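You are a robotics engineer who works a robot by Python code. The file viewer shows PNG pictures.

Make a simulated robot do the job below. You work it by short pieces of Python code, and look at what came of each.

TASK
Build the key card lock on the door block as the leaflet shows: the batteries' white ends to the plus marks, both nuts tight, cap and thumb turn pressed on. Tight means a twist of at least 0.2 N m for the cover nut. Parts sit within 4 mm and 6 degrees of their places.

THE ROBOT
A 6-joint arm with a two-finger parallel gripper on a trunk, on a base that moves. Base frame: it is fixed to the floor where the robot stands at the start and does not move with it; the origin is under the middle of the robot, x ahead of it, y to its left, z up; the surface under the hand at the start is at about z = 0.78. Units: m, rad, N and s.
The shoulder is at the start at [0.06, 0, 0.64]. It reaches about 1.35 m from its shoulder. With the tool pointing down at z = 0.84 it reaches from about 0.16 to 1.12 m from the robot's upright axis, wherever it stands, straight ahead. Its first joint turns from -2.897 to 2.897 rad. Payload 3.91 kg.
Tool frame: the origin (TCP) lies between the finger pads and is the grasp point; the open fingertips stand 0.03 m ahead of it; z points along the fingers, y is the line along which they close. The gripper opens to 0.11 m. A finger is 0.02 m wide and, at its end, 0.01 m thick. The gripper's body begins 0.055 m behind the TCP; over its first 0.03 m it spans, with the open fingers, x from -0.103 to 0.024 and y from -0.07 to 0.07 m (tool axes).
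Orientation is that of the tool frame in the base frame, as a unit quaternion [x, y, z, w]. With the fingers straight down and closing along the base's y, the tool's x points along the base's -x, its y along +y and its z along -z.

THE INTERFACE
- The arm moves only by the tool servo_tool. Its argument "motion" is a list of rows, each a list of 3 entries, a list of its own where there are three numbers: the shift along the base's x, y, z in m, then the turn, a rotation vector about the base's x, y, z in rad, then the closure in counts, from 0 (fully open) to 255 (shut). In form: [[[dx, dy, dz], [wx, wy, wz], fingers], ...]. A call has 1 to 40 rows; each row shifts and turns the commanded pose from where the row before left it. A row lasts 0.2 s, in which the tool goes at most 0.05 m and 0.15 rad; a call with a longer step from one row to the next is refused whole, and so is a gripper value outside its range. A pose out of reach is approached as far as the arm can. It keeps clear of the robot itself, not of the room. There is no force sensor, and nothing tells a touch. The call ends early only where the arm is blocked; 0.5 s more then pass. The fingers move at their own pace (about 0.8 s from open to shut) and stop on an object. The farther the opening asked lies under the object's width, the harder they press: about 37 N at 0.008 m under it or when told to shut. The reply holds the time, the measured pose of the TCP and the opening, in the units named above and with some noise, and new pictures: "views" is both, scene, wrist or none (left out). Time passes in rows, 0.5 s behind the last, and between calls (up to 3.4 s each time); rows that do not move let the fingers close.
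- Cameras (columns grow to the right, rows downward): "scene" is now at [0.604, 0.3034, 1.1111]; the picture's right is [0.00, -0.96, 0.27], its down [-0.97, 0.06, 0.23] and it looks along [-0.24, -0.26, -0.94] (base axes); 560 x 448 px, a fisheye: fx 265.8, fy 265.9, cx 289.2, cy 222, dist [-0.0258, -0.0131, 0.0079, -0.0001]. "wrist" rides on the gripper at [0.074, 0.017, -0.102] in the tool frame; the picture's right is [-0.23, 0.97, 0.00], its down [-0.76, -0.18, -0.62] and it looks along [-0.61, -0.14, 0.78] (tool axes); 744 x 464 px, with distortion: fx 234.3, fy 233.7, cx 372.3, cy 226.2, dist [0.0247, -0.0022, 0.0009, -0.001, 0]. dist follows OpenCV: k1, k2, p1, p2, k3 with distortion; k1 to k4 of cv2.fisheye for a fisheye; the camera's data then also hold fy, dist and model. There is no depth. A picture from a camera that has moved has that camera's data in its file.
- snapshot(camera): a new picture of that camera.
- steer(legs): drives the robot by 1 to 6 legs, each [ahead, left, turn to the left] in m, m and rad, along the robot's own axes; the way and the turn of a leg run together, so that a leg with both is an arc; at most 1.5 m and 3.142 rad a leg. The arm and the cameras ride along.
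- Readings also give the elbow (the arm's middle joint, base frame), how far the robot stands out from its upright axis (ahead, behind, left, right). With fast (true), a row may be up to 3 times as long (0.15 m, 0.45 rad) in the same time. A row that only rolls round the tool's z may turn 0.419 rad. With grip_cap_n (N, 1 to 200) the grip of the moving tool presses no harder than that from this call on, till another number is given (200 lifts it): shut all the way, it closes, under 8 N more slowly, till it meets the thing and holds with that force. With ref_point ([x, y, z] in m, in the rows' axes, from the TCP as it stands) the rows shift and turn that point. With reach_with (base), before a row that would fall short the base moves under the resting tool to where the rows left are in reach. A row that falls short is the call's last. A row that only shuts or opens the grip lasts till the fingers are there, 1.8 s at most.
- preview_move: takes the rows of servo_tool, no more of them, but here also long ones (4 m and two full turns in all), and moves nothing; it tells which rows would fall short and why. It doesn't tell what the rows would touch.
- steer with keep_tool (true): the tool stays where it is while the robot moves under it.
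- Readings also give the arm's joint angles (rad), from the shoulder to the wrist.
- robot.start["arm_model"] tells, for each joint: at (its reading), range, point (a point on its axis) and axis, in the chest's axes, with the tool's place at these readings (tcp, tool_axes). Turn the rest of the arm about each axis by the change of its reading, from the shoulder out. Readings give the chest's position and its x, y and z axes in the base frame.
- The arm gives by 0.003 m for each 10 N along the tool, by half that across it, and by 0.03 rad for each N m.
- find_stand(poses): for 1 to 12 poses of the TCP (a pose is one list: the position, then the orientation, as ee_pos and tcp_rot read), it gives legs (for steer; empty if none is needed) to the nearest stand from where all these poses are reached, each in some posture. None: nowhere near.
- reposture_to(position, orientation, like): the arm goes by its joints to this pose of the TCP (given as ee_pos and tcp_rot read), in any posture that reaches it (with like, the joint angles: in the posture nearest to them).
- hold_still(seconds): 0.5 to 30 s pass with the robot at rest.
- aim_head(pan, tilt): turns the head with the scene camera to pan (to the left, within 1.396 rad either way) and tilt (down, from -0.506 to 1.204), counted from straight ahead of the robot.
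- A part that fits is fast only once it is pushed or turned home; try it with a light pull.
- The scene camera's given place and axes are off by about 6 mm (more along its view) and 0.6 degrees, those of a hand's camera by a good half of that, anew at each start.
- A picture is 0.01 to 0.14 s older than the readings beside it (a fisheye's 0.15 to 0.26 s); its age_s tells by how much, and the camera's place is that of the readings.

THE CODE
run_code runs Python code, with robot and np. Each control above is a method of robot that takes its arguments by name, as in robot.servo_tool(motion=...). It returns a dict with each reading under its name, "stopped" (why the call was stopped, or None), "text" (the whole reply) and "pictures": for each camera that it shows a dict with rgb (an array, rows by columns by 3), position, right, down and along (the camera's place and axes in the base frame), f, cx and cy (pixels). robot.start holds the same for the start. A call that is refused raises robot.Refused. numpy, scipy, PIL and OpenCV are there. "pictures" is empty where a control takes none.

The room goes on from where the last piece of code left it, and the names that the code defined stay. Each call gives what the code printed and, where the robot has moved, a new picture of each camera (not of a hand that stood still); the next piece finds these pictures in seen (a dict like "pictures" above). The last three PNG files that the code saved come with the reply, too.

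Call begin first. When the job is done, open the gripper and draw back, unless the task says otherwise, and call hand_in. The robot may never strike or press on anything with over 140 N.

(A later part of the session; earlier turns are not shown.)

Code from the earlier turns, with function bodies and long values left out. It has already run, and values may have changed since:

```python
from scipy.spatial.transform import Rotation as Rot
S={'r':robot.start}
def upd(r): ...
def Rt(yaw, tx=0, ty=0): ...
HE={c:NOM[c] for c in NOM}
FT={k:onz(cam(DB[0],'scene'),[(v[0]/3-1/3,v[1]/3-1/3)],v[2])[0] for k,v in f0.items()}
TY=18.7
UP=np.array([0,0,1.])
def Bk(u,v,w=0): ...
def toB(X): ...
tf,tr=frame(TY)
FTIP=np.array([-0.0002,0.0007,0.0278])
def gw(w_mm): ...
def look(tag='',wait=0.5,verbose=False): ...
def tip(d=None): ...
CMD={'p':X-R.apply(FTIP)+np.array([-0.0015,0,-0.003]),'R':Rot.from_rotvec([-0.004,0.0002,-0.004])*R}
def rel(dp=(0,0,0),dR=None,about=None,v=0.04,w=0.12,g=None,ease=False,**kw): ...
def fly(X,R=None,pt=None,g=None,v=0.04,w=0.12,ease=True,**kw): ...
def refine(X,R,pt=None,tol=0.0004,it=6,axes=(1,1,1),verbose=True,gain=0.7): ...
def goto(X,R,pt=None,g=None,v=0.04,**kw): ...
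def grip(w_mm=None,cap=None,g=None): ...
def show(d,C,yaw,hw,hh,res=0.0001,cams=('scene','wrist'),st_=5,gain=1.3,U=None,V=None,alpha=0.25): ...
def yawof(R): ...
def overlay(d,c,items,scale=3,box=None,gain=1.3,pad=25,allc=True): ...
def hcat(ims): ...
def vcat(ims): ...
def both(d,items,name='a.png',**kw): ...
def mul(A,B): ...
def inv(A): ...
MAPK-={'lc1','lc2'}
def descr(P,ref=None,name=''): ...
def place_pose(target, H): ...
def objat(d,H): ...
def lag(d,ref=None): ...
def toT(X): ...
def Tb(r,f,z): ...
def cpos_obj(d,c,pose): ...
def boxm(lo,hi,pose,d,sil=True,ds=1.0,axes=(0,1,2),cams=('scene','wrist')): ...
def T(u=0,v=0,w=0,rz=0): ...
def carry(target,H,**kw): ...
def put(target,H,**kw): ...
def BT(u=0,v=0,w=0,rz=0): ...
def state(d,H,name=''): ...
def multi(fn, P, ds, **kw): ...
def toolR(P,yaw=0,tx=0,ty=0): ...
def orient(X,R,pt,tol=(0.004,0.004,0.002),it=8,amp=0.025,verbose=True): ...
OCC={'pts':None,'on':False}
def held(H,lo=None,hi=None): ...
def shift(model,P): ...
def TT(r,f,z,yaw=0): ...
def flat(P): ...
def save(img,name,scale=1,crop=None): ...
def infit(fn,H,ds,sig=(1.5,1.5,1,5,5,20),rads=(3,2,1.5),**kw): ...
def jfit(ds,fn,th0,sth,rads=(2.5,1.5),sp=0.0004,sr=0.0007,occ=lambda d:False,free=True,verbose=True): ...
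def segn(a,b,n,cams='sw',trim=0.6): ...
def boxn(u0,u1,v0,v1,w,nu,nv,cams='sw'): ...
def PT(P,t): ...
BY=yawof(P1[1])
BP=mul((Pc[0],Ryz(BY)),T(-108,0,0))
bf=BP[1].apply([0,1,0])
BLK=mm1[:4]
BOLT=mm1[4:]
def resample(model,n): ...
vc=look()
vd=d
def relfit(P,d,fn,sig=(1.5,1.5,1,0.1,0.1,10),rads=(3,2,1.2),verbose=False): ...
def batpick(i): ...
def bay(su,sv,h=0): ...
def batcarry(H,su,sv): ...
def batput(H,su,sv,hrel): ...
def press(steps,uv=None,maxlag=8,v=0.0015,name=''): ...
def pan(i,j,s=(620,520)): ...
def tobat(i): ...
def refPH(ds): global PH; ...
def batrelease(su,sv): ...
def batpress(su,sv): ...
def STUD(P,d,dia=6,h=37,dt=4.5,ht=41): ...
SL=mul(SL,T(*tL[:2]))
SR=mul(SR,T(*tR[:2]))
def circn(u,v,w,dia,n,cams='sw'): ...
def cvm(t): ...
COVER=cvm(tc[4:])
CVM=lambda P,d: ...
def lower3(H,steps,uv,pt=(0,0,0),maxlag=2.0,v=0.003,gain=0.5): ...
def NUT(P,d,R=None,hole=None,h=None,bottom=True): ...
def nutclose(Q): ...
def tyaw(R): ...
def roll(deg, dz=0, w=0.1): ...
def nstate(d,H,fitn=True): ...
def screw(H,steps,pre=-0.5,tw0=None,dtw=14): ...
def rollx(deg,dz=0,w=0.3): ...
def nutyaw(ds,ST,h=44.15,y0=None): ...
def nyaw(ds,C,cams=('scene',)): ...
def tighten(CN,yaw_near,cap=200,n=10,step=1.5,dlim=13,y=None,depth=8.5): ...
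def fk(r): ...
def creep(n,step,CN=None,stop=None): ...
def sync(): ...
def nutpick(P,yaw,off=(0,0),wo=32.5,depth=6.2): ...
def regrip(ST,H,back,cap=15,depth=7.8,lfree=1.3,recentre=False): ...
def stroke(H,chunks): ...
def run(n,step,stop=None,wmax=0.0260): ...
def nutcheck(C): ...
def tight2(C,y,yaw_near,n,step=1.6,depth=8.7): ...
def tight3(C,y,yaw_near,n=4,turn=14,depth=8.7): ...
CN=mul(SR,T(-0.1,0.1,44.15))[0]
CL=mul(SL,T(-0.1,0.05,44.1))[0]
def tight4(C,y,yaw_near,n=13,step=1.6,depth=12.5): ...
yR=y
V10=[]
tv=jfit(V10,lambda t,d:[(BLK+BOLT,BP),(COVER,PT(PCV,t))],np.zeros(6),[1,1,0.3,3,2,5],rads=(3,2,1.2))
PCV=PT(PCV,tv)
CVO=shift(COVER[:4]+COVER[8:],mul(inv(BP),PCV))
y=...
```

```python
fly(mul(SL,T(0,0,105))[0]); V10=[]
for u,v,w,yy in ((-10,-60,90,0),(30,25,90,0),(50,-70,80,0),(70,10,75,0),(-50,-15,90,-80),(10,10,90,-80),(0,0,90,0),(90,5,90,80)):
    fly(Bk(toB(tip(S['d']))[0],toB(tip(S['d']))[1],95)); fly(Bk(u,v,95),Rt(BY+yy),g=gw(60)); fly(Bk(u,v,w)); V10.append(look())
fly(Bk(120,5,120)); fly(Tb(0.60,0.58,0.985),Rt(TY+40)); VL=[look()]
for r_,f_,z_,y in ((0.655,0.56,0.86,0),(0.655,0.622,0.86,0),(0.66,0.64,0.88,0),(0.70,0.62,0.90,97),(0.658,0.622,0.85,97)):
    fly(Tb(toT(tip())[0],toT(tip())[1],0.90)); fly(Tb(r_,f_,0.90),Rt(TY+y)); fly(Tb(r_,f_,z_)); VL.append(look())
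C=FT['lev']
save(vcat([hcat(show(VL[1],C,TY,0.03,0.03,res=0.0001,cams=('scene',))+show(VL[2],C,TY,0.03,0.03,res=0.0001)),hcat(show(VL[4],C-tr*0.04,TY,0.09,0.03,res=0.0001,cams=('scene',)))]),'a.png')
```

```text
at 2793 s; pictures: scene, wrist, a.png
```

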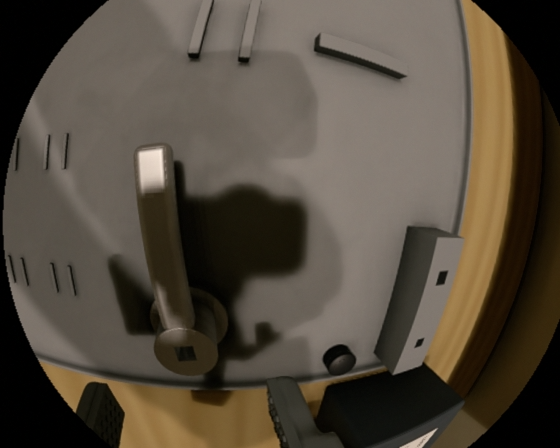

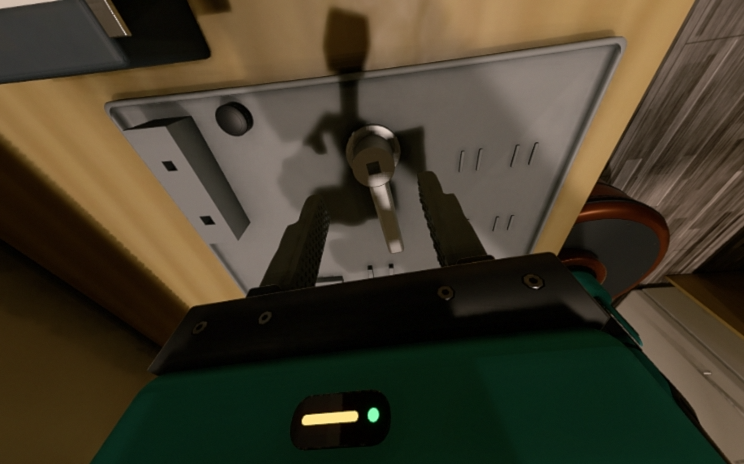

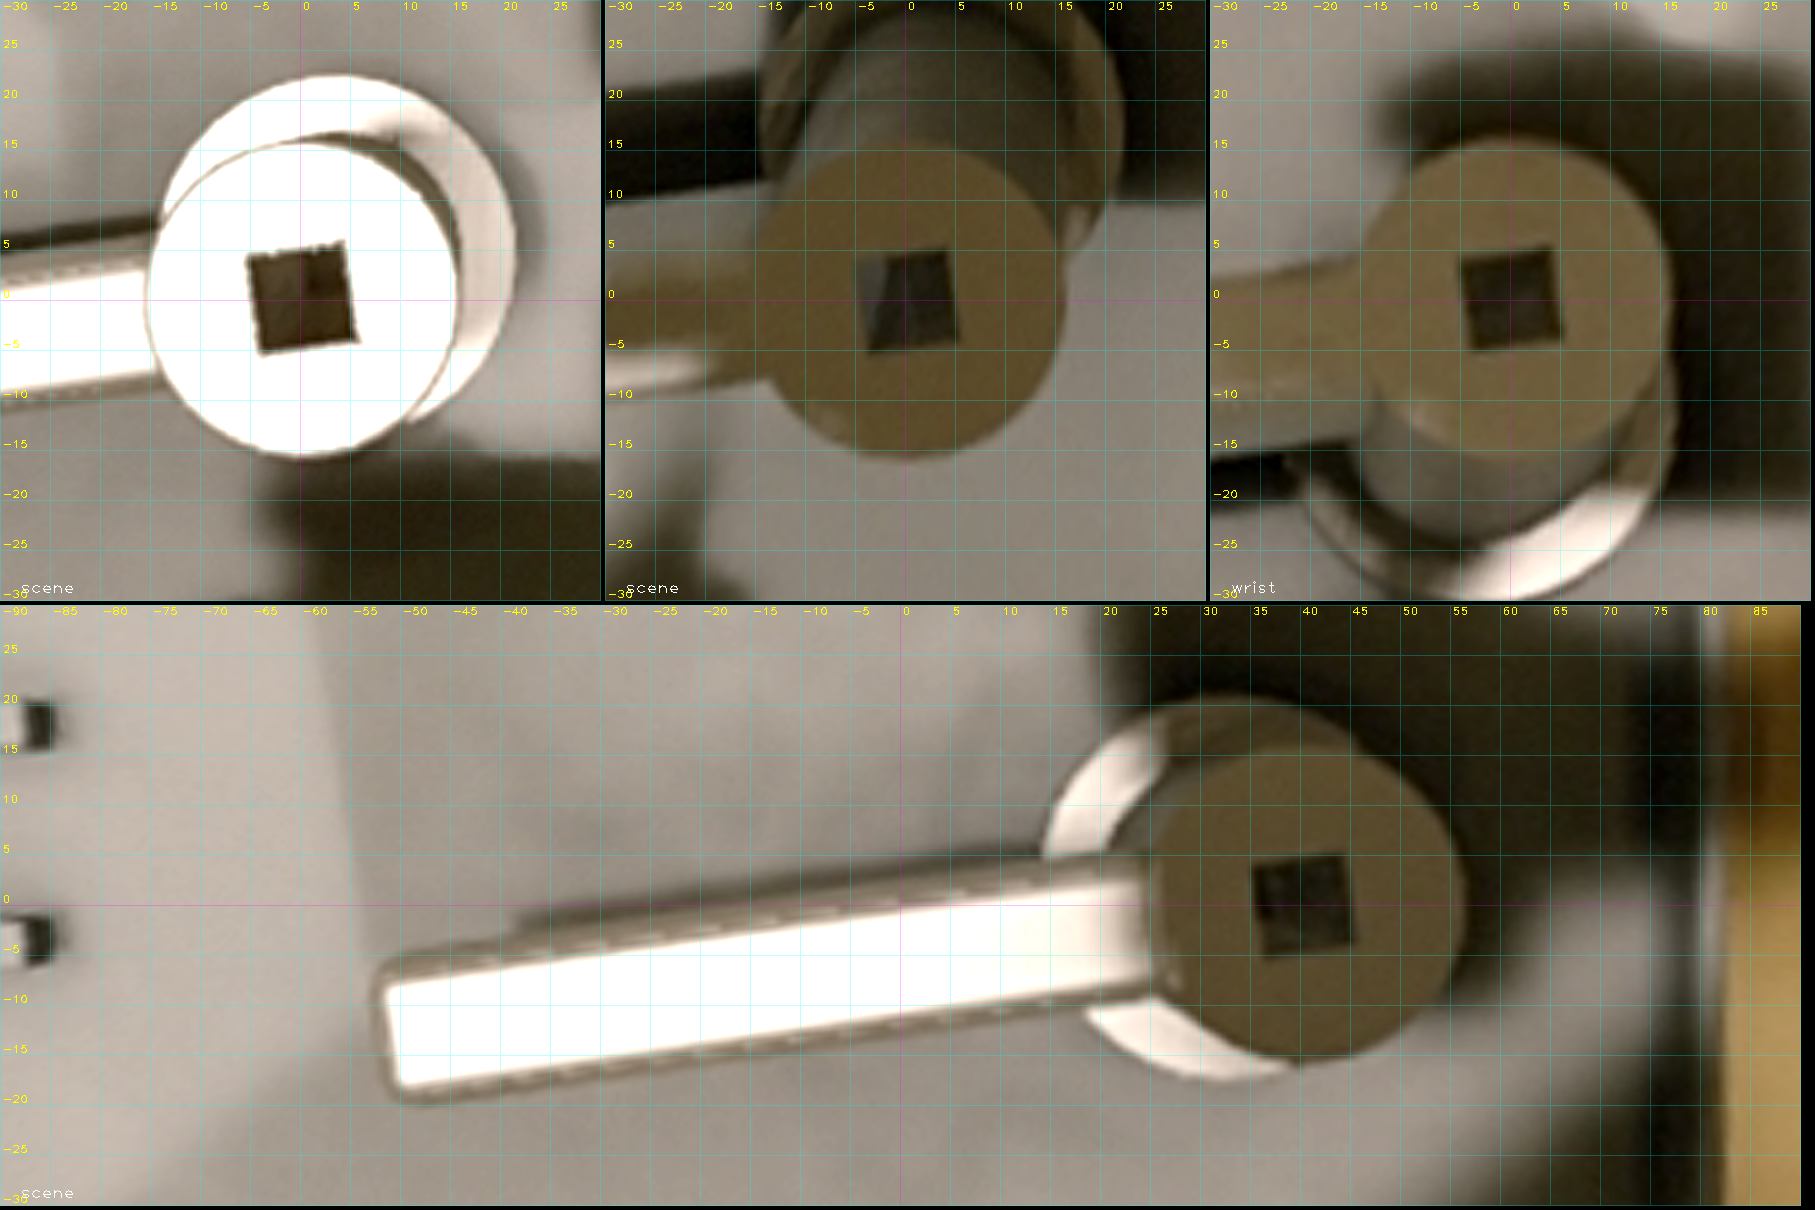

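```python
LD=[31.4,9.3,7.0,92.5,45.,30.,10.]
def LEV(P,d,t=None,rose=True):
    t=LD if t is None else t; an=np.radians(np.linspace(125,415,70)); r=t[0]/2
    m=[dict(P=np.c_[r*np.cos(an),r*np.sin(an),0*an]/1000,T=np.c_[-np.sin(an),np.cos(an),0*an],cams='sw')]
    a=t[1]/2; m+=boxn(-a,a,-a,a,0,16,16)
    for c in HE:
        e=cpos_obj(d,c,P)
        for s in(-1,1):
            # rounded bar: silhouette of a box with 2 mm edge radius
            low=s*e[0]>7; cx=s*(t[2]-2); cz=-t[6]+2 if low else -2; dx,dz=e[0]-s*5,e[2]-(-8 if low else -2); L=np.hypot(dx,dz); nx,nz=s*dz/L,-s*dx/L
            m+=segn((cx+2*nx,24,cz+2*nz),(cx+2*nx,88,cz+2*nz),40,c[0])
        if rose:
            a0=np.arctan2(e[1],e[0]); an=a0+np.linspace(-1.4,1.4,40); an=an[np.abs((an-np.pi/2+np.pi)%(2*np.pi)-np.pi)>0.6]; R_=t[4]/2
            m+=[dict(P=np.c_[R_*np.cos(an),R_*np.sin(an),0*an-t[5]]/1000,T=np.c_[-np.sin(an),np.cos(an),0*an],cams=c[0])]
    return m
PLV=TT(0.6586,0.6217,0.8186,98.1)
tl=jfit(VL+[vc,vd],lambda t,d:[(LEV(PLV,d,t[6:]),PT(PLV,t[:6]))],[0]*6+LD,[1,1,1,5,5,10,.5,.3,.5,.01,2,3,2],rads=(3,2,1.2))
PLV=PT(PLV,tl[:6]); LD=list(tl[6:]); print(toT(PLV[0]),yawof(PLV[1])-TY)
def SPT(P,d,a,h,at,ch):   # spindle; origin at the centre of its top face
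    m=resample(boxm((-a,-a,-h),(a,a,-ch),P,d,axes=(2,)),int(h))
    return m+boxn(-at,at,-at,at,0,10,10)
S0=BT(0.8,-0.3,70); B0_=BT(64.5,0.6,39.5)
ts=jfit(V10,lambda t,d:[(SPT(S0,d,t[6],38,t[7],1),PT(S0,t[:6]))],[0]*6+[4,3],[1,1,1,15,15,60,.2,1],free=False,rads=(3,2,1.2))
tb_=jfit(V10,lambda t,d:[(SPT(B0_,d,t[6],9,t[7],1),PT(B0_,t[:6]))],[0]*6+[3,2],[1,1,1,15,15,60,.2,1],free=False,rads=(3,2,1.2))
ST=PT(S0,ts[:6]); BRT=PT(B0_,tb_[:6]); descr(ST,BP,'steel top'); descr(BRT,BP,'brass top')
save(vcat([hcat([overlay(x,c,[(LEV(PLV,x),PLV,(255,0,255))],scale=2.4,allc=False,pad=12) for x,c in((VL[2],'scene'),(VL[5],'scene'),(VL[2],'wrist'),(VL[5],'wrist'))]),
 hcat([overlay(x,c,[(SPT(ST,x,ts[6],38,ts[7],1),ST,(255,0,255))],scale=4.5,allc=False,pad=12) for x,c in((V10[0],'scene'),(V10[4],'scene'),(V10[6],'scene'),(V10[1],'wrist'),(V10[5],'wrist'))]),
 hcat([overlay(x,c,[(SPT(BRT,x,tb_[6],9,tb_[7],1),BRT,(255,0,255))],scale=9,allc=False,pad=10) for x,c in((V10[2],'scene'),(V10[3],'scene'),(V10[5],'scene'),(V10[3],'wrist'),(V10[7],'wrist'))])]),'a.png')
```

```text
n 3494 med 0.185 inl 0.94 
 th [ 0.21  0.02  0.12 -7.5  -2.14  4.33 31.64  9.57  7.76 92.5  45.22 29.19
 11.28] 
 sd [0.14 0.14 0.15 1.1  1.3  0.43 0.04 0.03 0.02 0.01 0.07 0.16 0.11]
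 pose dev rms [0.24 0.34 0.35 0.22 0.11 0.42]
[0.6585 0.6219 0.8187] 98.34785637397854
n 1537 med 0.253 inl 0.89 
 th [ 0.24  0.08  0.17  1.25  0.08 -0.83  3.95  3.9 ] 
 sd [0.03 0.03 0.06 1.49 1.46 5.13 0.01 0.03]
n 777 med 0.281 inl 0.87 
 th [ 0.53  0.02  1.13 12.9   0.36  3.15  2.96  1.91] 
 sd [ 0.03  0.03  0.08  8.56  8.69 16.09  0.03  0.03]
steel top pos mm [ 1.04 -0.22 70.17] rot mrad [ 1.2  0.1 -0.8]
brass top pos mm [65.03  0.62 40.63] rot mrad [12.9  0.4  3.2]
at 2793 s; pictures: a.png
```

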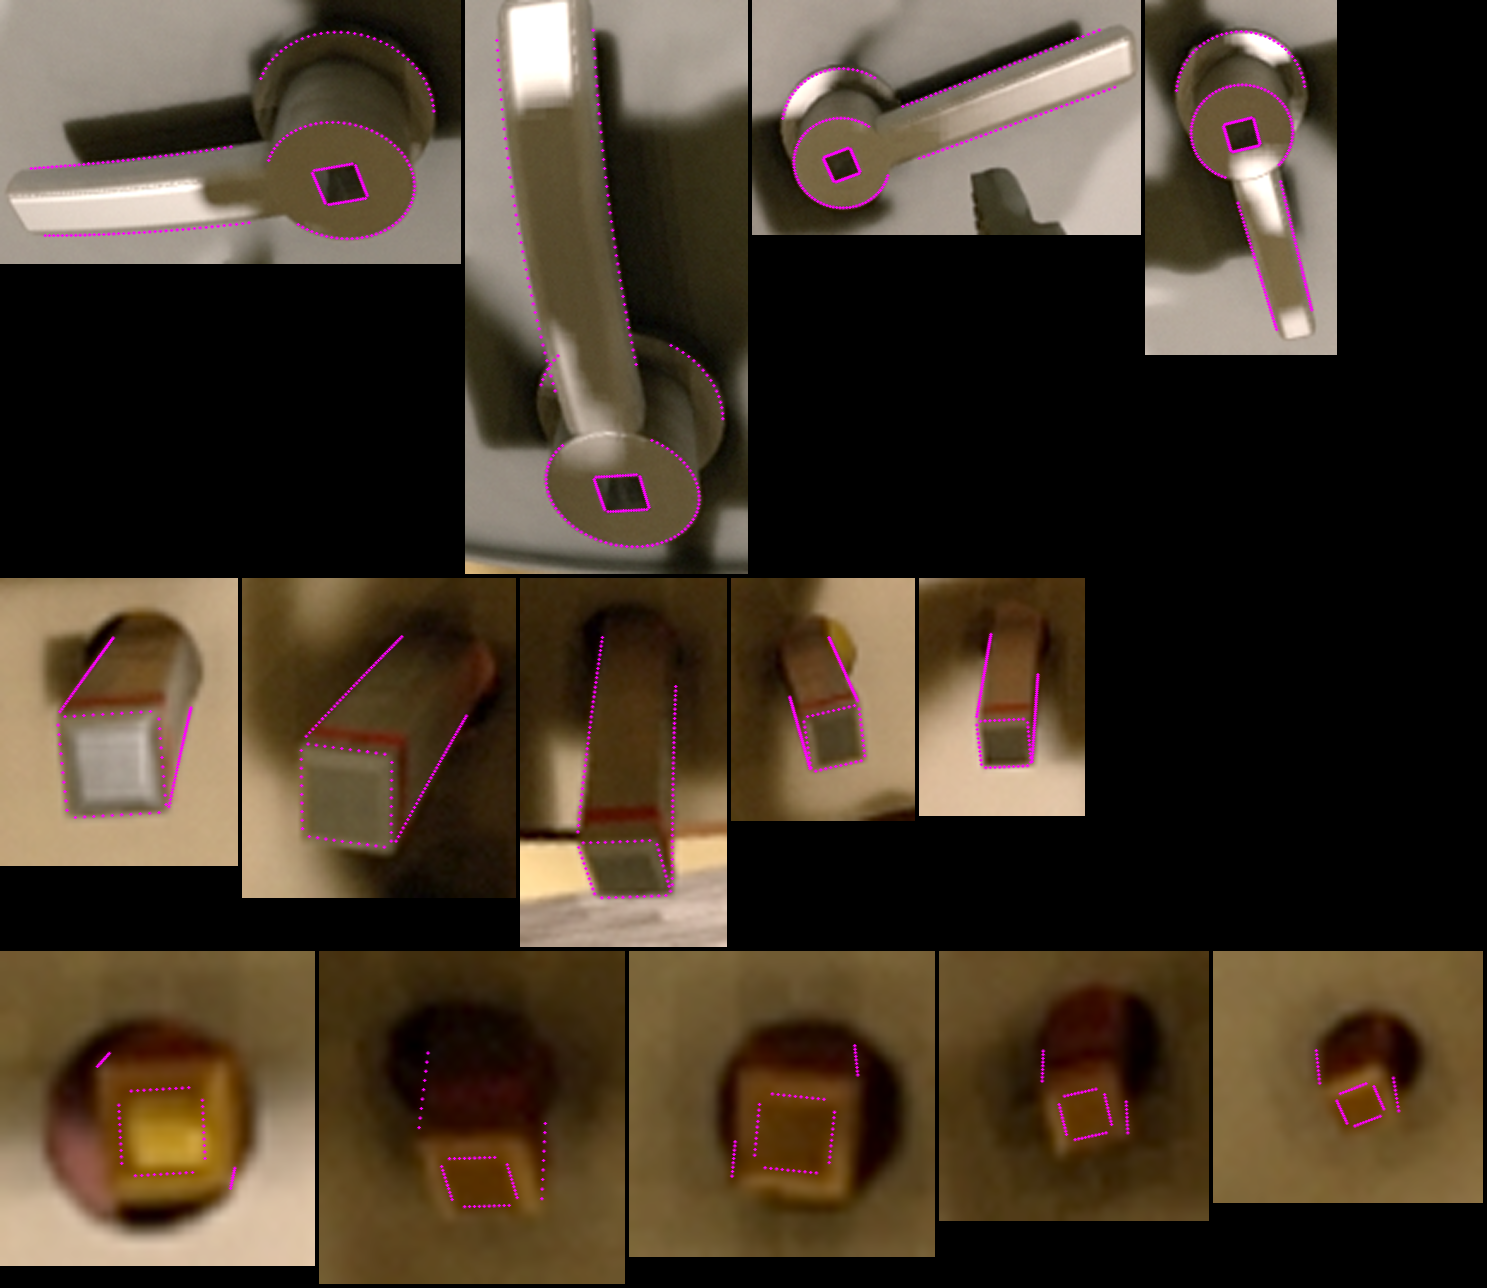

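```python
PLV=flat(PLV); _LEV=LEV
def LEV(P,d,t=None,rose=True):
    t=LD if t is None else t; m=_LEV(P,d,t,rose)
    return [dict(x,P=x['P']+[0,0,(t[3]-92.5)/1000]) if len(x['P'])==40 and np.ptp(x['P'][:,1])>0.06 else x for x in m]
tl=jfit(VL+[vc,vd],lambda t,d:[(LEV(PLV,d,t[6:]),PT(PLV,t[:6]))],[0]*6+LD,[1,1,1,.01,.01,10,.5,.3,.5,1,2,3,2],rads=(2,1.2))
PLV=PT(PLV,tl[:6]); LD=list(tl[6:]); MAPK.discard('lev')
R=toolR(PLV,0); d=goto(mul(PLV,T(0,0,8))[0],R,it=1,v=0.01,g=gw(40))
d=orient(mul(PLV,T(0,0,8))[0],R,FTIP,tol=(0.006,0.006,0.01),it=2,amp=0.02)
Q=relfit(PLV,d,LEV,sig=(1.5,1.5,1,0.1,0.1,10)); descr(Q,PLV,'seen')
d=goto(mul(Q,T(0,0,-15))[0],R,it=3,v=0.005,tol=0.0005); Q=relfit(Q,d,LEV,sig=(1,1,1,0.1,0.1,10)); print((mul(inv(Q),(tip(d),Q[1]))[0]*1000).round(2))
print(grip(g=255,cap=200)); d=look(); Q=relfit(Q,d,LEV,sig=(1.5,1.5,0.5,2,2,30)); Hl=mul(inv(d['pose']),Q)
rel([0,0,0.03],v=0.006,ease=True); d=look(); Hl2=infit(LEV,Hl,[d],sig=(1,1,0.5,30,10,20),rads=(3,2,1.2))
upd(robot.hold_still(seconds=5)); d=look(); Hl3=infit(LEV,Hl2,[d],sig=(1,1,0.5,30,10,20),rads=(3,2,1.2))
both(d,[(LEV(objat(d,Hl3),d),objat(d,Hl3),(255,0,255))],allc=False)
```

```text
n 3519 med 0.173 inl 0.94 
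 th [ 0.01 -0.07  0.02 -0.   -0.    0.62 31.62  9.59  7.88 91.3  45.27 29.22
 10.27] 
 sd [0.14 0.14 0.15 0.01 0.01 0.42 0.04 0.03 0.02 0.1  0.07 0.16 0.15]
 pose dev rms [0.25 0.34 0.32 0.24 0.1  0.35]
it 1 err mm [-0.08 -0.28  0.33] mrad [-6.5  3.9  0.4] cmd-meas [ 0.7 -1.8 -1.4] nloc 0 w 0.0399
  orient [-6.5  3.9  0.4]
  orient [7.  1.9 0.8]
  orient [-4.7  3.   0.6]
seen pos mm [ 0.05 -0.23 -0.32] rot mrad [-0.  -0.  -3.9]
it 3 err mm [0.32 1.28 0.64] mrad [-4.6  3.2  0.8] cmd-meas [-0.4 -2.8 -2.8] nloc 0 w 0.0399
[  0.62   0.49 -15.26]
0.0309
fit n 345 med 0.19 inl 0.98 dx [ 0.03  0.02  0.08 -6.67 -3.26  2.67] sd [0.06 0.06 0.06 2.42 4.06 1.28]
in-hand change pos mm [0.03 0.02 0.08] rot mrad [-6.7 -3.3  2.7]
fit n 346 med 0.2 inl 0.97 dx [-0.01 -0.   -0.01 -0.19 -0.7  -0.07] sd [0.05 0.06 0.06 2.4  4.05 1.27]
in-hand change pos mm [-0.01 -0.   -0.01] rot mrad [-0.2 -0.7 -0.1]
at 2816 s; pictures: scene, wrist, a.png
```

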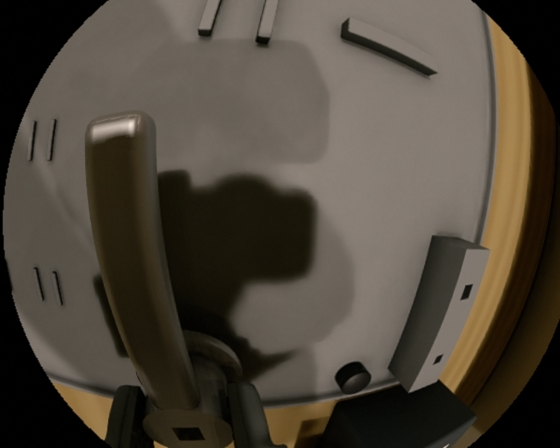

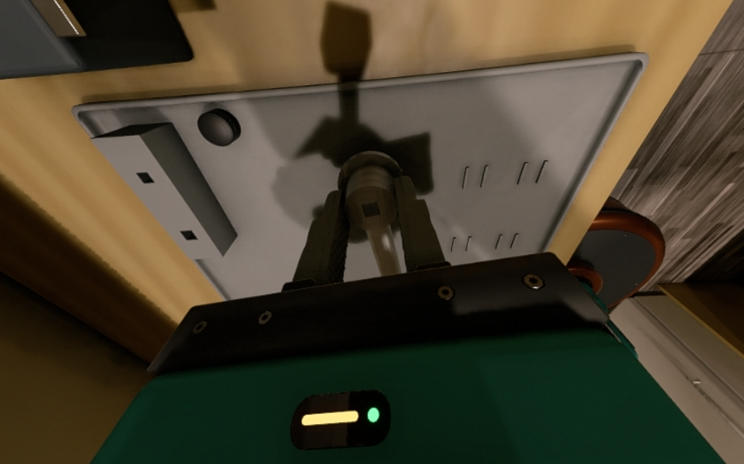

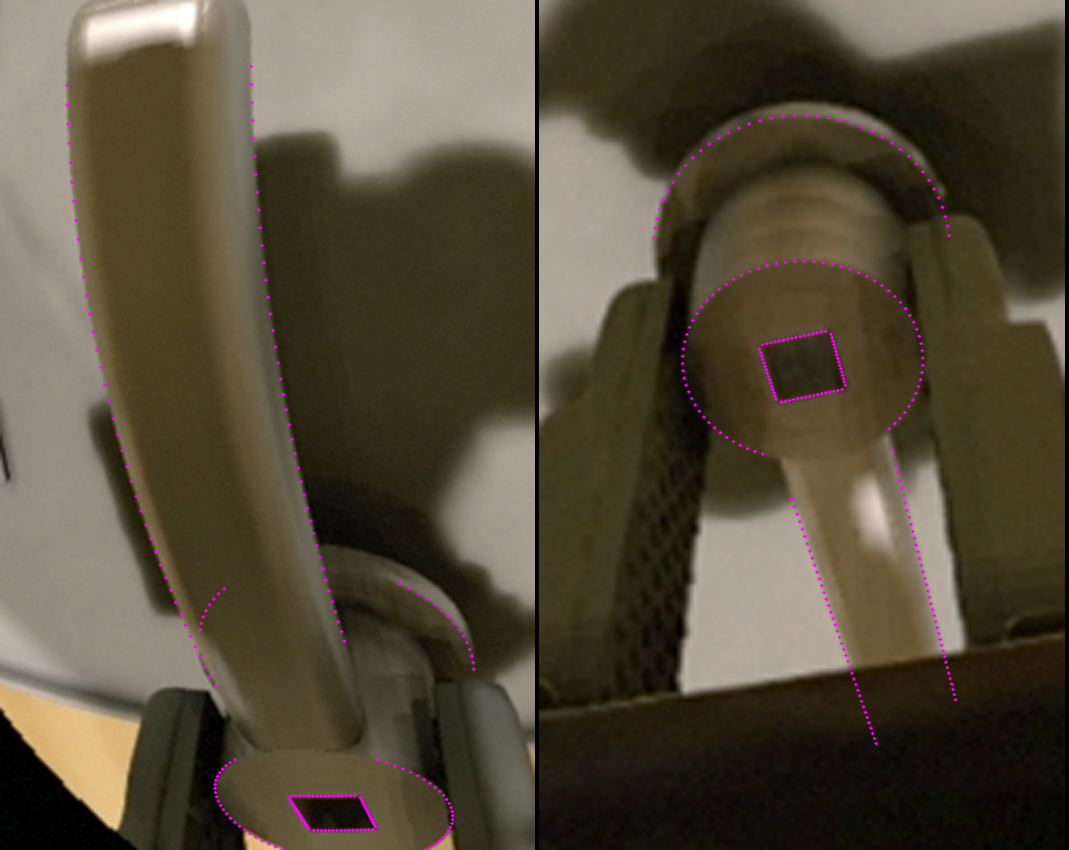

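```python
def resync():
    d=look(); CMD['p']=CMD['p']-0.8*(CMD['p']-d['pose'][0]); e=(CMD['R']*d['pose'][1].inv()).as_rotvec(); CMD['R']=Rot.from_rotvec([0,0,-0.8*e[2]])*CMD['R']; return d
Hl=Hl3; d=resync()
OCC['pts']=Hl[0]+Hl[1].apply(np.array([[23*np.cos(a),23*np.sin(a),z] for a in np.linspace(0,6.28,24) for z in(-34,0)]+[[x,y,z] for x in(-9,9) for y in(20,50,93) for z in(-12,0)])/1000)
Hlb=mul(Hl,T(0,0,-33.7))
fly(tip(d)*[1,1,0]+[0,0,0.99],v=0.03)
carry(BT(150,20,115),Hlb,v=0.035); carry(BT(1.0,-0.2,100),Hlb,v=0.03)
tg=BT(1.04,-0.22,77); X,R,pt=place_pose(tg,Hlb); d=put(tg,Hlb,it=1,v=0.01)
Hl=infit(LEV,Hl,[d],sig=(1,1,0.5,30,10,20),rads=(3,2,1.2)); Hlb=mul(Hl,T(0,0,-33.7)); X,R,pt=place_pose(tg,Hlb)
d=orient(X,R,pt,tol=(0.005,0.005,0.008),it=3,amp=0.02); d=refine(X,R,pt,tol=0.0003,it=6,axes=(1,1,0.3)); state(d,Hlb)
both(d,[(LEV(objat(d,Hl),d),objat(d,Hl),(255,0,255)),(SPT(ST,d,3.95,38,3.9,1),ST,(0,255,0))],allc=False)
```

```text
it 1 err mm [ 0.21 -0.15  0.73] mrad [8.2 2.8 4.4] cmd-meas [ 0.2  1.2 -2.4] nloc -1 w 0.0309
fit n 356 med 0.14 inl 0.99 dx [-0.09  0.08  0.06  2.53  0.65 -0.4 ] sd [0.05 0.05 0.05 2.23 3.64 1.15]
in-hand change pos mm [-0.09  0.08  0.06] rot mrad [ 2.5  0.6 -0.4]
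  orient [9.3 0.3 4. ]
  orient [ 2.7 -2.7  3.9]
it 4 err mm [0.07 0.04 0.89] mrad [ 2.8 -2.6  3.8] cmd-meas [ 0.7  0.5 -3. ] nloc -1 w 0.0309
 obj [ 1.01 -0.15 77.89] rot [3.  2.3 3.8] lag [-0.1  0.8 -3. ] [-1.4 -8.1 -4.2] w 0.0309
at 2840 s; pictures: scene, wrist, a.png
```

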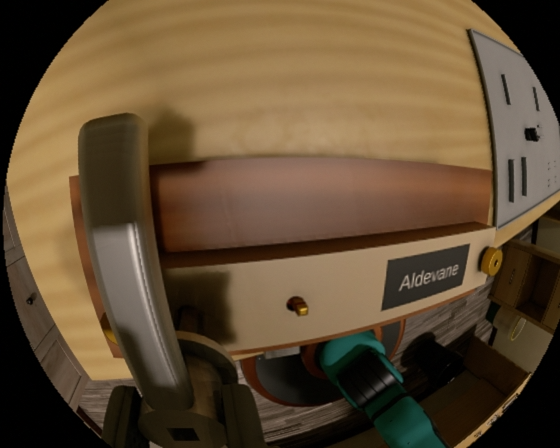

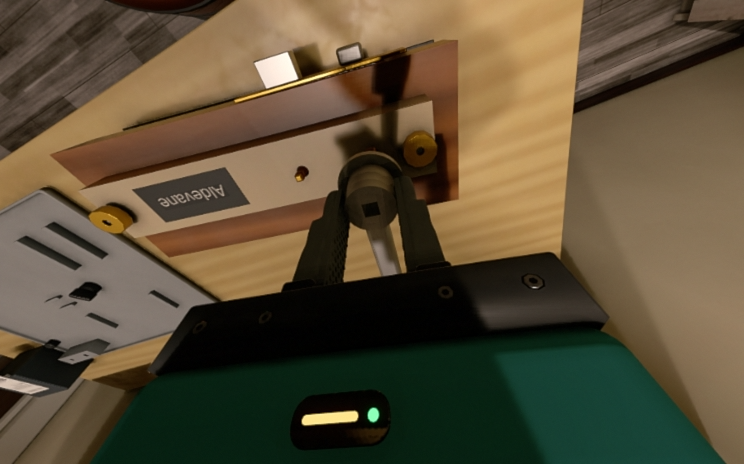

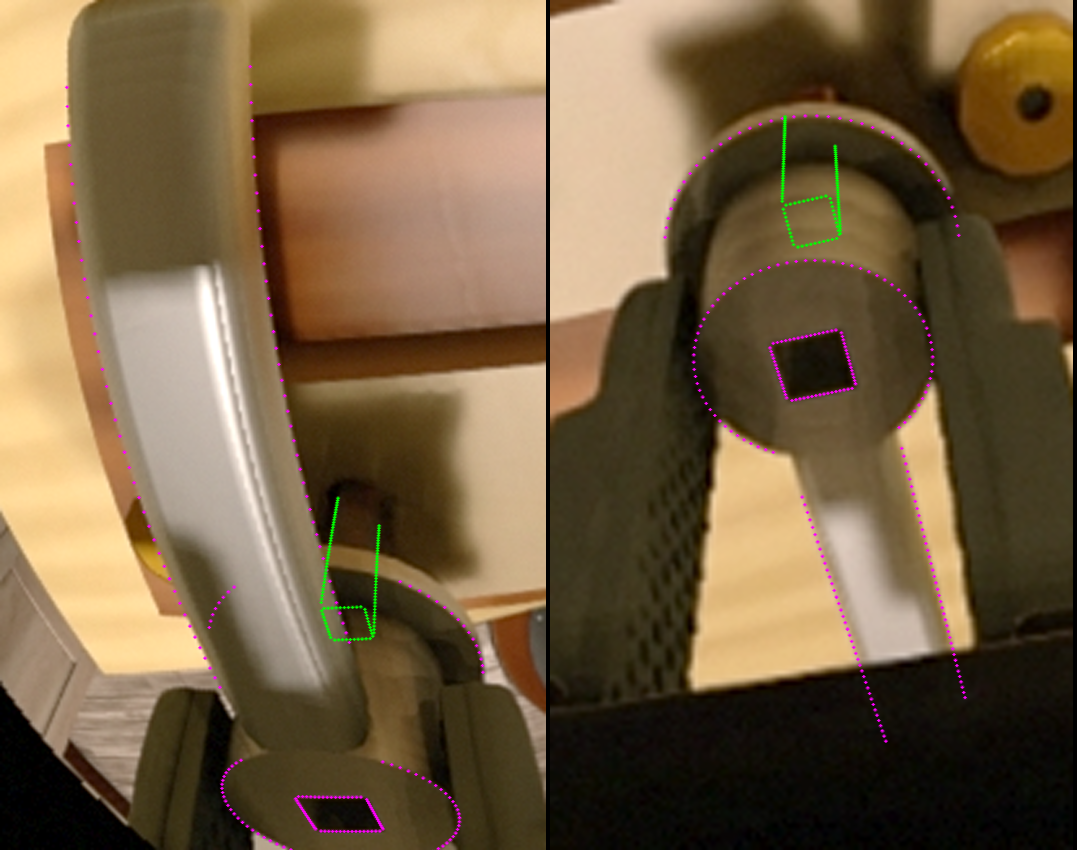

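```python
d,ok=lower3(Hlb,[2,2,1.5,1.5,1.5,1.5,1.5,2,2],(1.04,-0.22),maxlag=2.0,v=0.002)
infit(LEV,Hl,[d],sig=(1,1,0.5,30,10,20),rads=(3,2,1.2))
```

```text
obj [ 0.36  0.04 75.2 ] rot [3.1 2.5 3.8] lag [ 0.5  0.5 -2.3] [-1.5 -8.2 -4.2] w 0.0309
 obj [ 0.77 -0.84 72.5 ] rot [3.2 2.6 3.9] lag [ 0.4  1.3 -1.6] [-1.6 -8.4 -4.3] w 0.0309
 obj [ 0.04  0.32 70.85] rot [1.1 1.2 4. ] lag [ 1.3  0.4 -1.4] [ 0.5 -7.  -4.4] w 0.0309
 obj [ 1.23 -0.61 69.09] rot [1.  1.1 4. ] lag [ 0.6  1.1 -1.2] [ 0.6 -6.9 -4.4] w 0.0309
 obj [ 0.39 -0.5  67.31] rot [0.5 1.  4. ] lag [ 1.4  1.1 -0.9] [ 1.  -6.8 -4.4] w 0.0309
 obj [ 0.82 -0.37 66.81] rot [0.6 1.  3.9] lag [ 1.3  1.2 -1.9] [ 0.9 -6.7 -4.3] w 0.0309
 obj [ 0.98 -0.31 66.04] rot [0.8 1.  3.9] lag [ 1.2  1.2 -2.6] [ 0.8 -6.7 -4.3] w 0.0309
 obj [ 1.32  0.84 63.29] rot [-0.4  0.9  3.9] lag [ 0.9  0.  -1.9] [ 1.9 -6.7 -4.3] w 0.0309
 obj [ 1.79 -0.33 61.26] rot [-0.5  1.   3.9] lag [ 0.3  0.7 -1.8] [ 2.  -6.8 -4.3] w 0.0309
fit n 355 med 0.13 inl 0.99 dx [ 0.    0.01 -0.    0.16  1.01 -0.17] sd [0.05 0.05 0.05 2.11 3.67 1.16]
in-hand change pos mm [ 0.    0.01 -0.  ] rot mrad [ 0.2  1.  -0.2]
at 2850 s; pictures: scene, wrist
```

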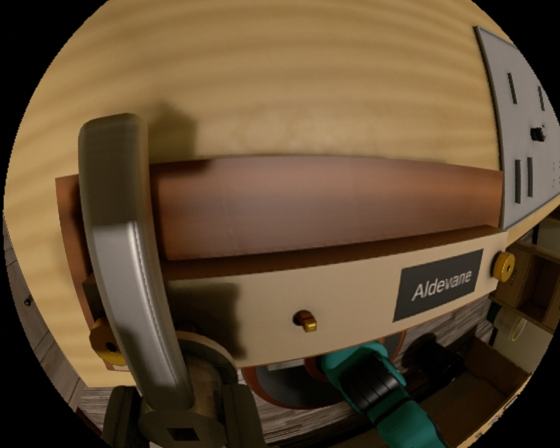

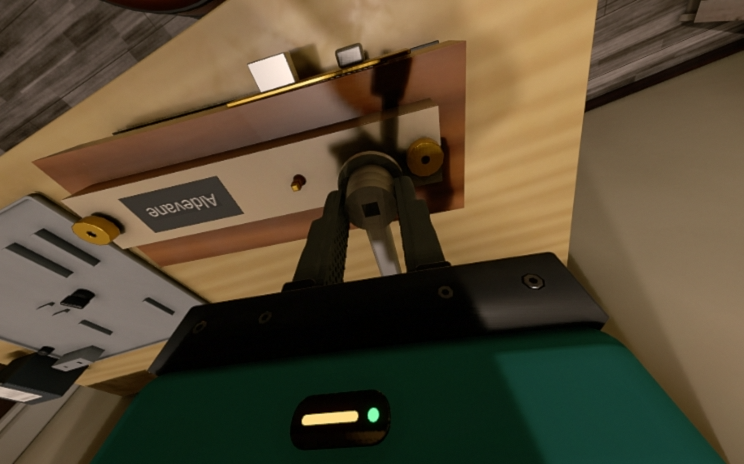

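```python
d,ok=lower3(Hlb,[3]*8+[2,2,1.5,1.5,1.5,1.5,1.5],(0.6,-0.2),maxlag=2.6,v=0.002)
infit(LEV,Hl,[d],sig=(1,1,0.5,30,10,20),rads=(3,2,1.2)); print(toB(tip(d)))
```

```text
obj [ 1.8  -0.22 59.12] rot [-0.8  1.   4. ] lag [-0.2  0.7 -2.7] [ 2.4 -6.8 -4.4] w 0.0309
 obj [ 1.6  -0.01 54.69] rot [1.  1.1 4. ] lag [-0.5  0.5 -1.3] [ 0.5 -6.9 -4.4] w 0.0309
 obj [ 0.83 -0.94 52.72] rot [1.  1.1 4.1] lag [-0.2  1.3 -2.3] [ 0.5 -6.9 -4.5] w 0.0309
 obj [ 0.29  0.18 49.98] rot [1.  1.2 4. ] lag [ 0.2  0.6 -2.6] [ 0.6 -6.9 -4.4] w 0.0309
 obj [ 0.54  0.25 46.76] rot [0.3 1.2 4.1] lag [ 0.1  0.3 -2.3] [ 1.2 -7.  -4.5] w 0.0309
 obj [-0.08  0.35 42.96] rot [0.1 1.3 4.1] lag [ 0.8 -0.  -1.5] [ 1.4 -7.  -4.5] w 0.0309
 obj [ 1.23 -0.81 39.65] rot [0.6 1.1 4.1] lag [-0.2  0.9 -1.2] [ 0.9 -6.9 -4.5] w 0.0309
 obj [ 1.61 -0.74 37.02] rot [-0.6  1.3  4.1] lag [-0.9  1.1 -1.6] [ 2.2 -7.1 -4.5] w 0.0309
 obj [ 1.11 -0.65 35.52] rot [-0.1  1.2  4.2] lag [-0.9  1.3 -2.1] [ 1.6 -7.  -4.6] w 0.0309
 obj [ 0.61  0.39 33.99] rot [0.  1.  4.2] lag [-0.7  0.5 -2.6] [ 1.5 -6.8 -4.5] w 0.0309
 obj [-0.14  0.44 33.25] rot [-0.6  1.1  4.1] lag [ 0.1  0.1 -3.3] [ 2.1 -6.8 -4.4] w 0.0309
 obj [ 0.16  0.48 31.04] rot [-0.6  1.2  4. ] lag [ 0.2 -0.3 -2.6] [ 2.1 -7.  -4.4] w 0.0309
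 obj [ 1.36 -0.5  29.25] rot [-0.3  1.2  4. ] lag [-0.8  0.4 -2.3] [ 1.9 -7.  -4.4] w 0.0309
 obj [ 0.8  -1.41 29.16] rot [-0.7 -0.5  4.3] lag [-0.6  1.4 -3.7] [ 2.3 -5.3 -4.7] w 0.0309
 obj [ 0.88 -1.23 29.11] rot [-4.3 -1.2  3. ] lag [-0.8  1.7 -5.2] [ 5.9 -4.6 -3.3] w 0.0309
resisted
fit n 303 med 0.12 inl 0.97 dx [-0.02  0.03 -0.06 -1.23 -0.26  0.42] sd [0.06 0.08 0.09 2.41 4.73 1.29]
in-hand change pos mm [-0.02  0.03 -0.06] rot mrad [-1.2 -0.3  0.4]
[ 0.8334 -0.8657 47.5708]
at 2867 s; pictures: scene, wrist
```

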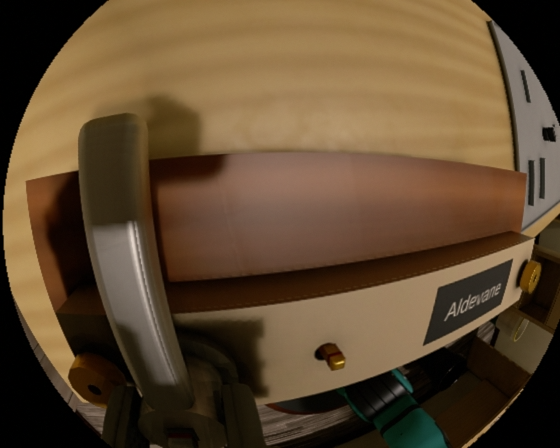

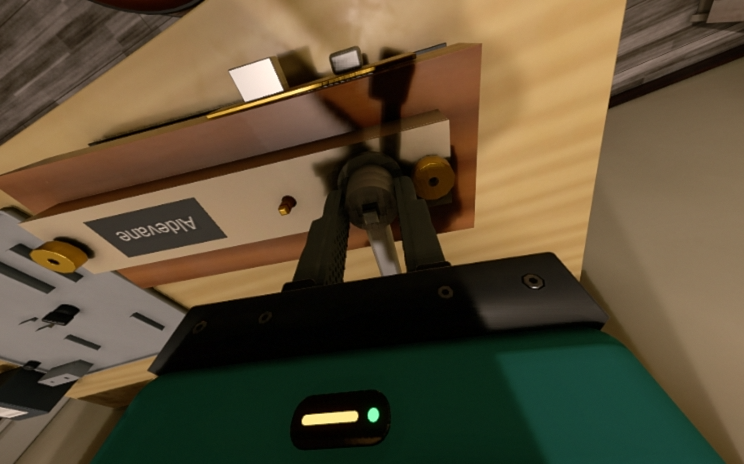

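```python
rel(UP*0.0028+bf*0.0004,v=0.002); d=look(); state(d,Hlb); grip(39); held(None); PLB=objat(d,Hl)
rel([0,0,0.02],v=0.008); V11=[look()]; rel([0,0,0.025],v=0.015); V11.append(look())
fly(Bk(-5,-60,100),g=gw(60)); V11.append(look()); fly(Bk(-50,-15,100),Rt(BY-80)); V11.append(look()); fly(Bk(5,0,95)); V11.append(look())
PLB=multi(LEV,PLB,V11,sig=(1,1,1,10,10,20),rads=(3,2,1.2)); descr(PLB,BP,'lever')
def TIPM(P,d,a=3.95,at=2.9,ch=1.8,h=8): return resample(boxm((-a,-a,-h),(a,a,-ch),P,d,axes=(2,)),8)+boxn(-at,at,-at,at,0,10,10)+boxn(-a,a,-a,a,-ch,12,12)
S0=BT(0.8,-0.6,71.8)
ts=jfit(V11,lambda t,d:[(TIPM(S0,d,3.95,t[4],t[5]),PT(S0,[t[0],t[1],t[2],0,0,t[3]]))],[0,0,0,0,2.9,1.8],[1,1,1,60,.5,1],free=False,rads=(3,2,1.2))
ST=PT(S0,[ts[0],ts[1],ts[2],0,0,ts[3]]); descr(ST,BP,'steel tip')
save(hcat([overlay(x,c,[(TIPM(ST,x,3.95,ts[4],ts[5]),ST,(0,255,0)),(LEV(PLB,x,rose=False)[:1],PLB,(255,0,255))],scale=4,allc=False,pad=12) for x,c in((V11[0],'scene'),(V11[2],'scene'),(V11[3],'scene'),(V11[0],'wrist'))]),'a.png')
```

```text
obj [ 0.4   0.47 29.4 ] rot [-0.4  1.4  4.1] lag [-0.3  0.5 -2.7] [ 1.9 -7.2 -4.5] w 0.0309
fit n 2099 med 0.26 inl 0.91 dx [-0.22  0.07 -0.33  0.21 -0.15 -2.94] sd [0.02 0.02 0.03 1.03 1.9  0.49]
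lever pos mm [ 0.22  0.56 62.78] rot mrad [-0.2  1.2  1.2]
n 920 med 0.298 inl 0.83 
 th [  0.13   0.36  -1.57 -13.16   4.06   0.09] 
 sd [0.03 0.03 0.07 8.06 0.03 0.09]
steel tip pos mm [ 0.93 -0.24 70.23] rot mrad [  0.    0.  -13.2]
at 2882 s; pictures: scene, wrist, a.png
```

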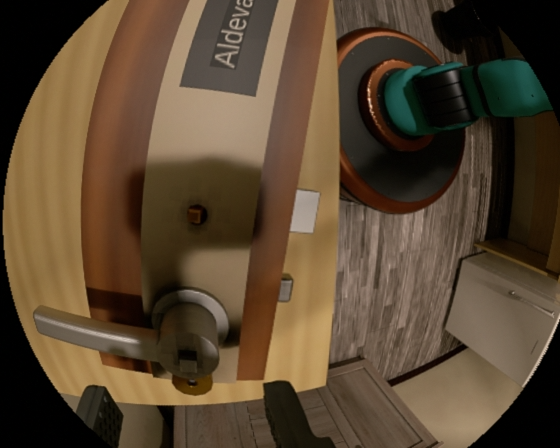

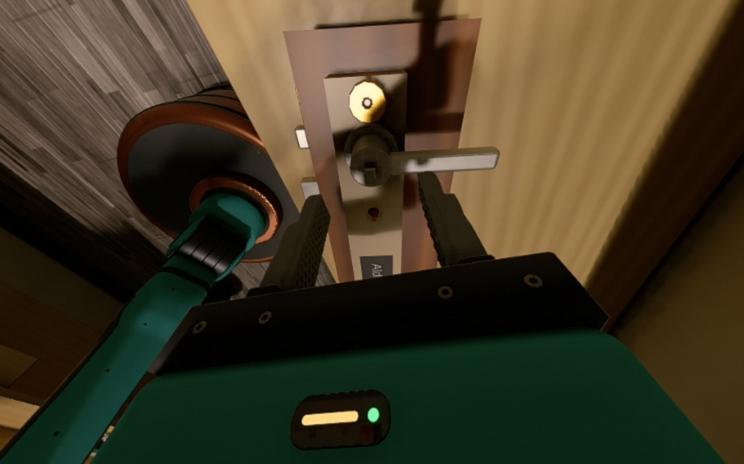

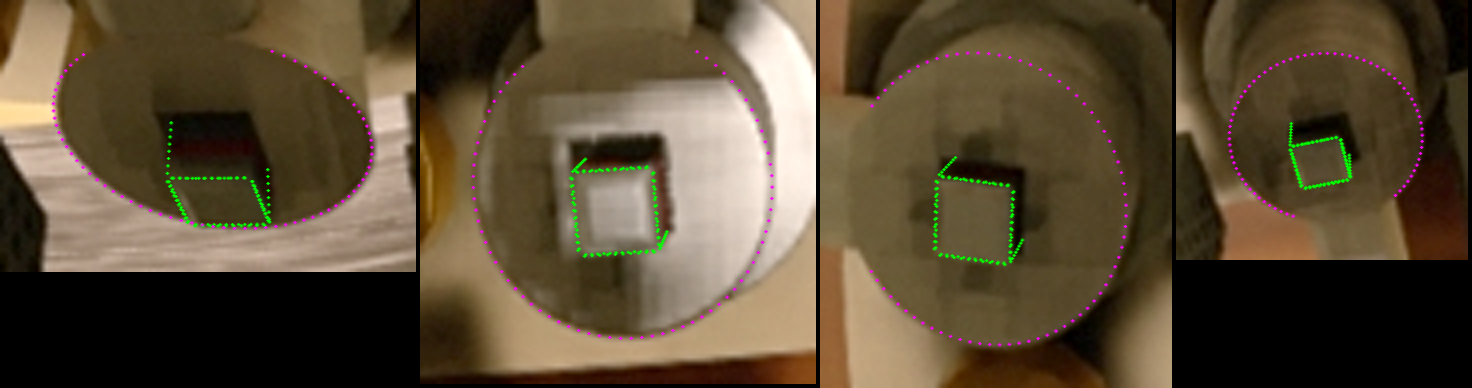

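```python
d=resync()
fly(Bk(60,0,125)); fly(Tb(0.40,0.58,0.985),Rt(TY)); VT=[look()]
for r_,f_,z_,y in ((0.385,0.555,0.85,0),(0.393,0.622,0.85,0),(0.32,0.63,0.85,-80),(0.393,0.622,0.85,-80)):
    fly(Tb(r_,f_,z_),Rt(TY+y)); VT.append(look())
fly(Tb(0.55,0.62,0.88),Rt(TY)); VC=[]
for r_,f_,z_,y in ((0.66,0.655,0.85,20),(0.655,0.67,0.84,20),(0.67,0.70,0.86,60)):
    fly(Tb(r_,f_,0.875),Rt(TY+y),g=gw(34)); fly(Tb(r_,f_,z_)); VC.append(look())
save(vcat([hcat(show(VT[1],Tb(0.393,0.622,0.797),TY,0.022,0.022,res=0.0001,cams=('scene',),gain=2.2)+show(VT[2],Tb(0.393,0.622,0.797),TY,0.022,0.022,res=0.0001,gain=2.2)+show(VT[3],Tb(0.393,0.622,0.797),TY,0.022,0.022,res=0.0001,cams=('scene',),gain=2.2)),
 hcat(show(VC[0],Tb(0.685,0.72,0.797),TY,0.022,0.022,res=0.0001,cams=('scene',),gain=2.2)+show(VC[2],Tb(0.685,0.72,0.797),TY,0.022,0.022,res=0.0001,gain=2.2)+show(VL[5],Tb(0.685,0.72,0.797),TY,0.022,0.022,res=0.0001,cams=('wrist',),gain=2.2))]),'a.png')
```

```text
at 2918 s; pictures: scene, wrist, a.png
```

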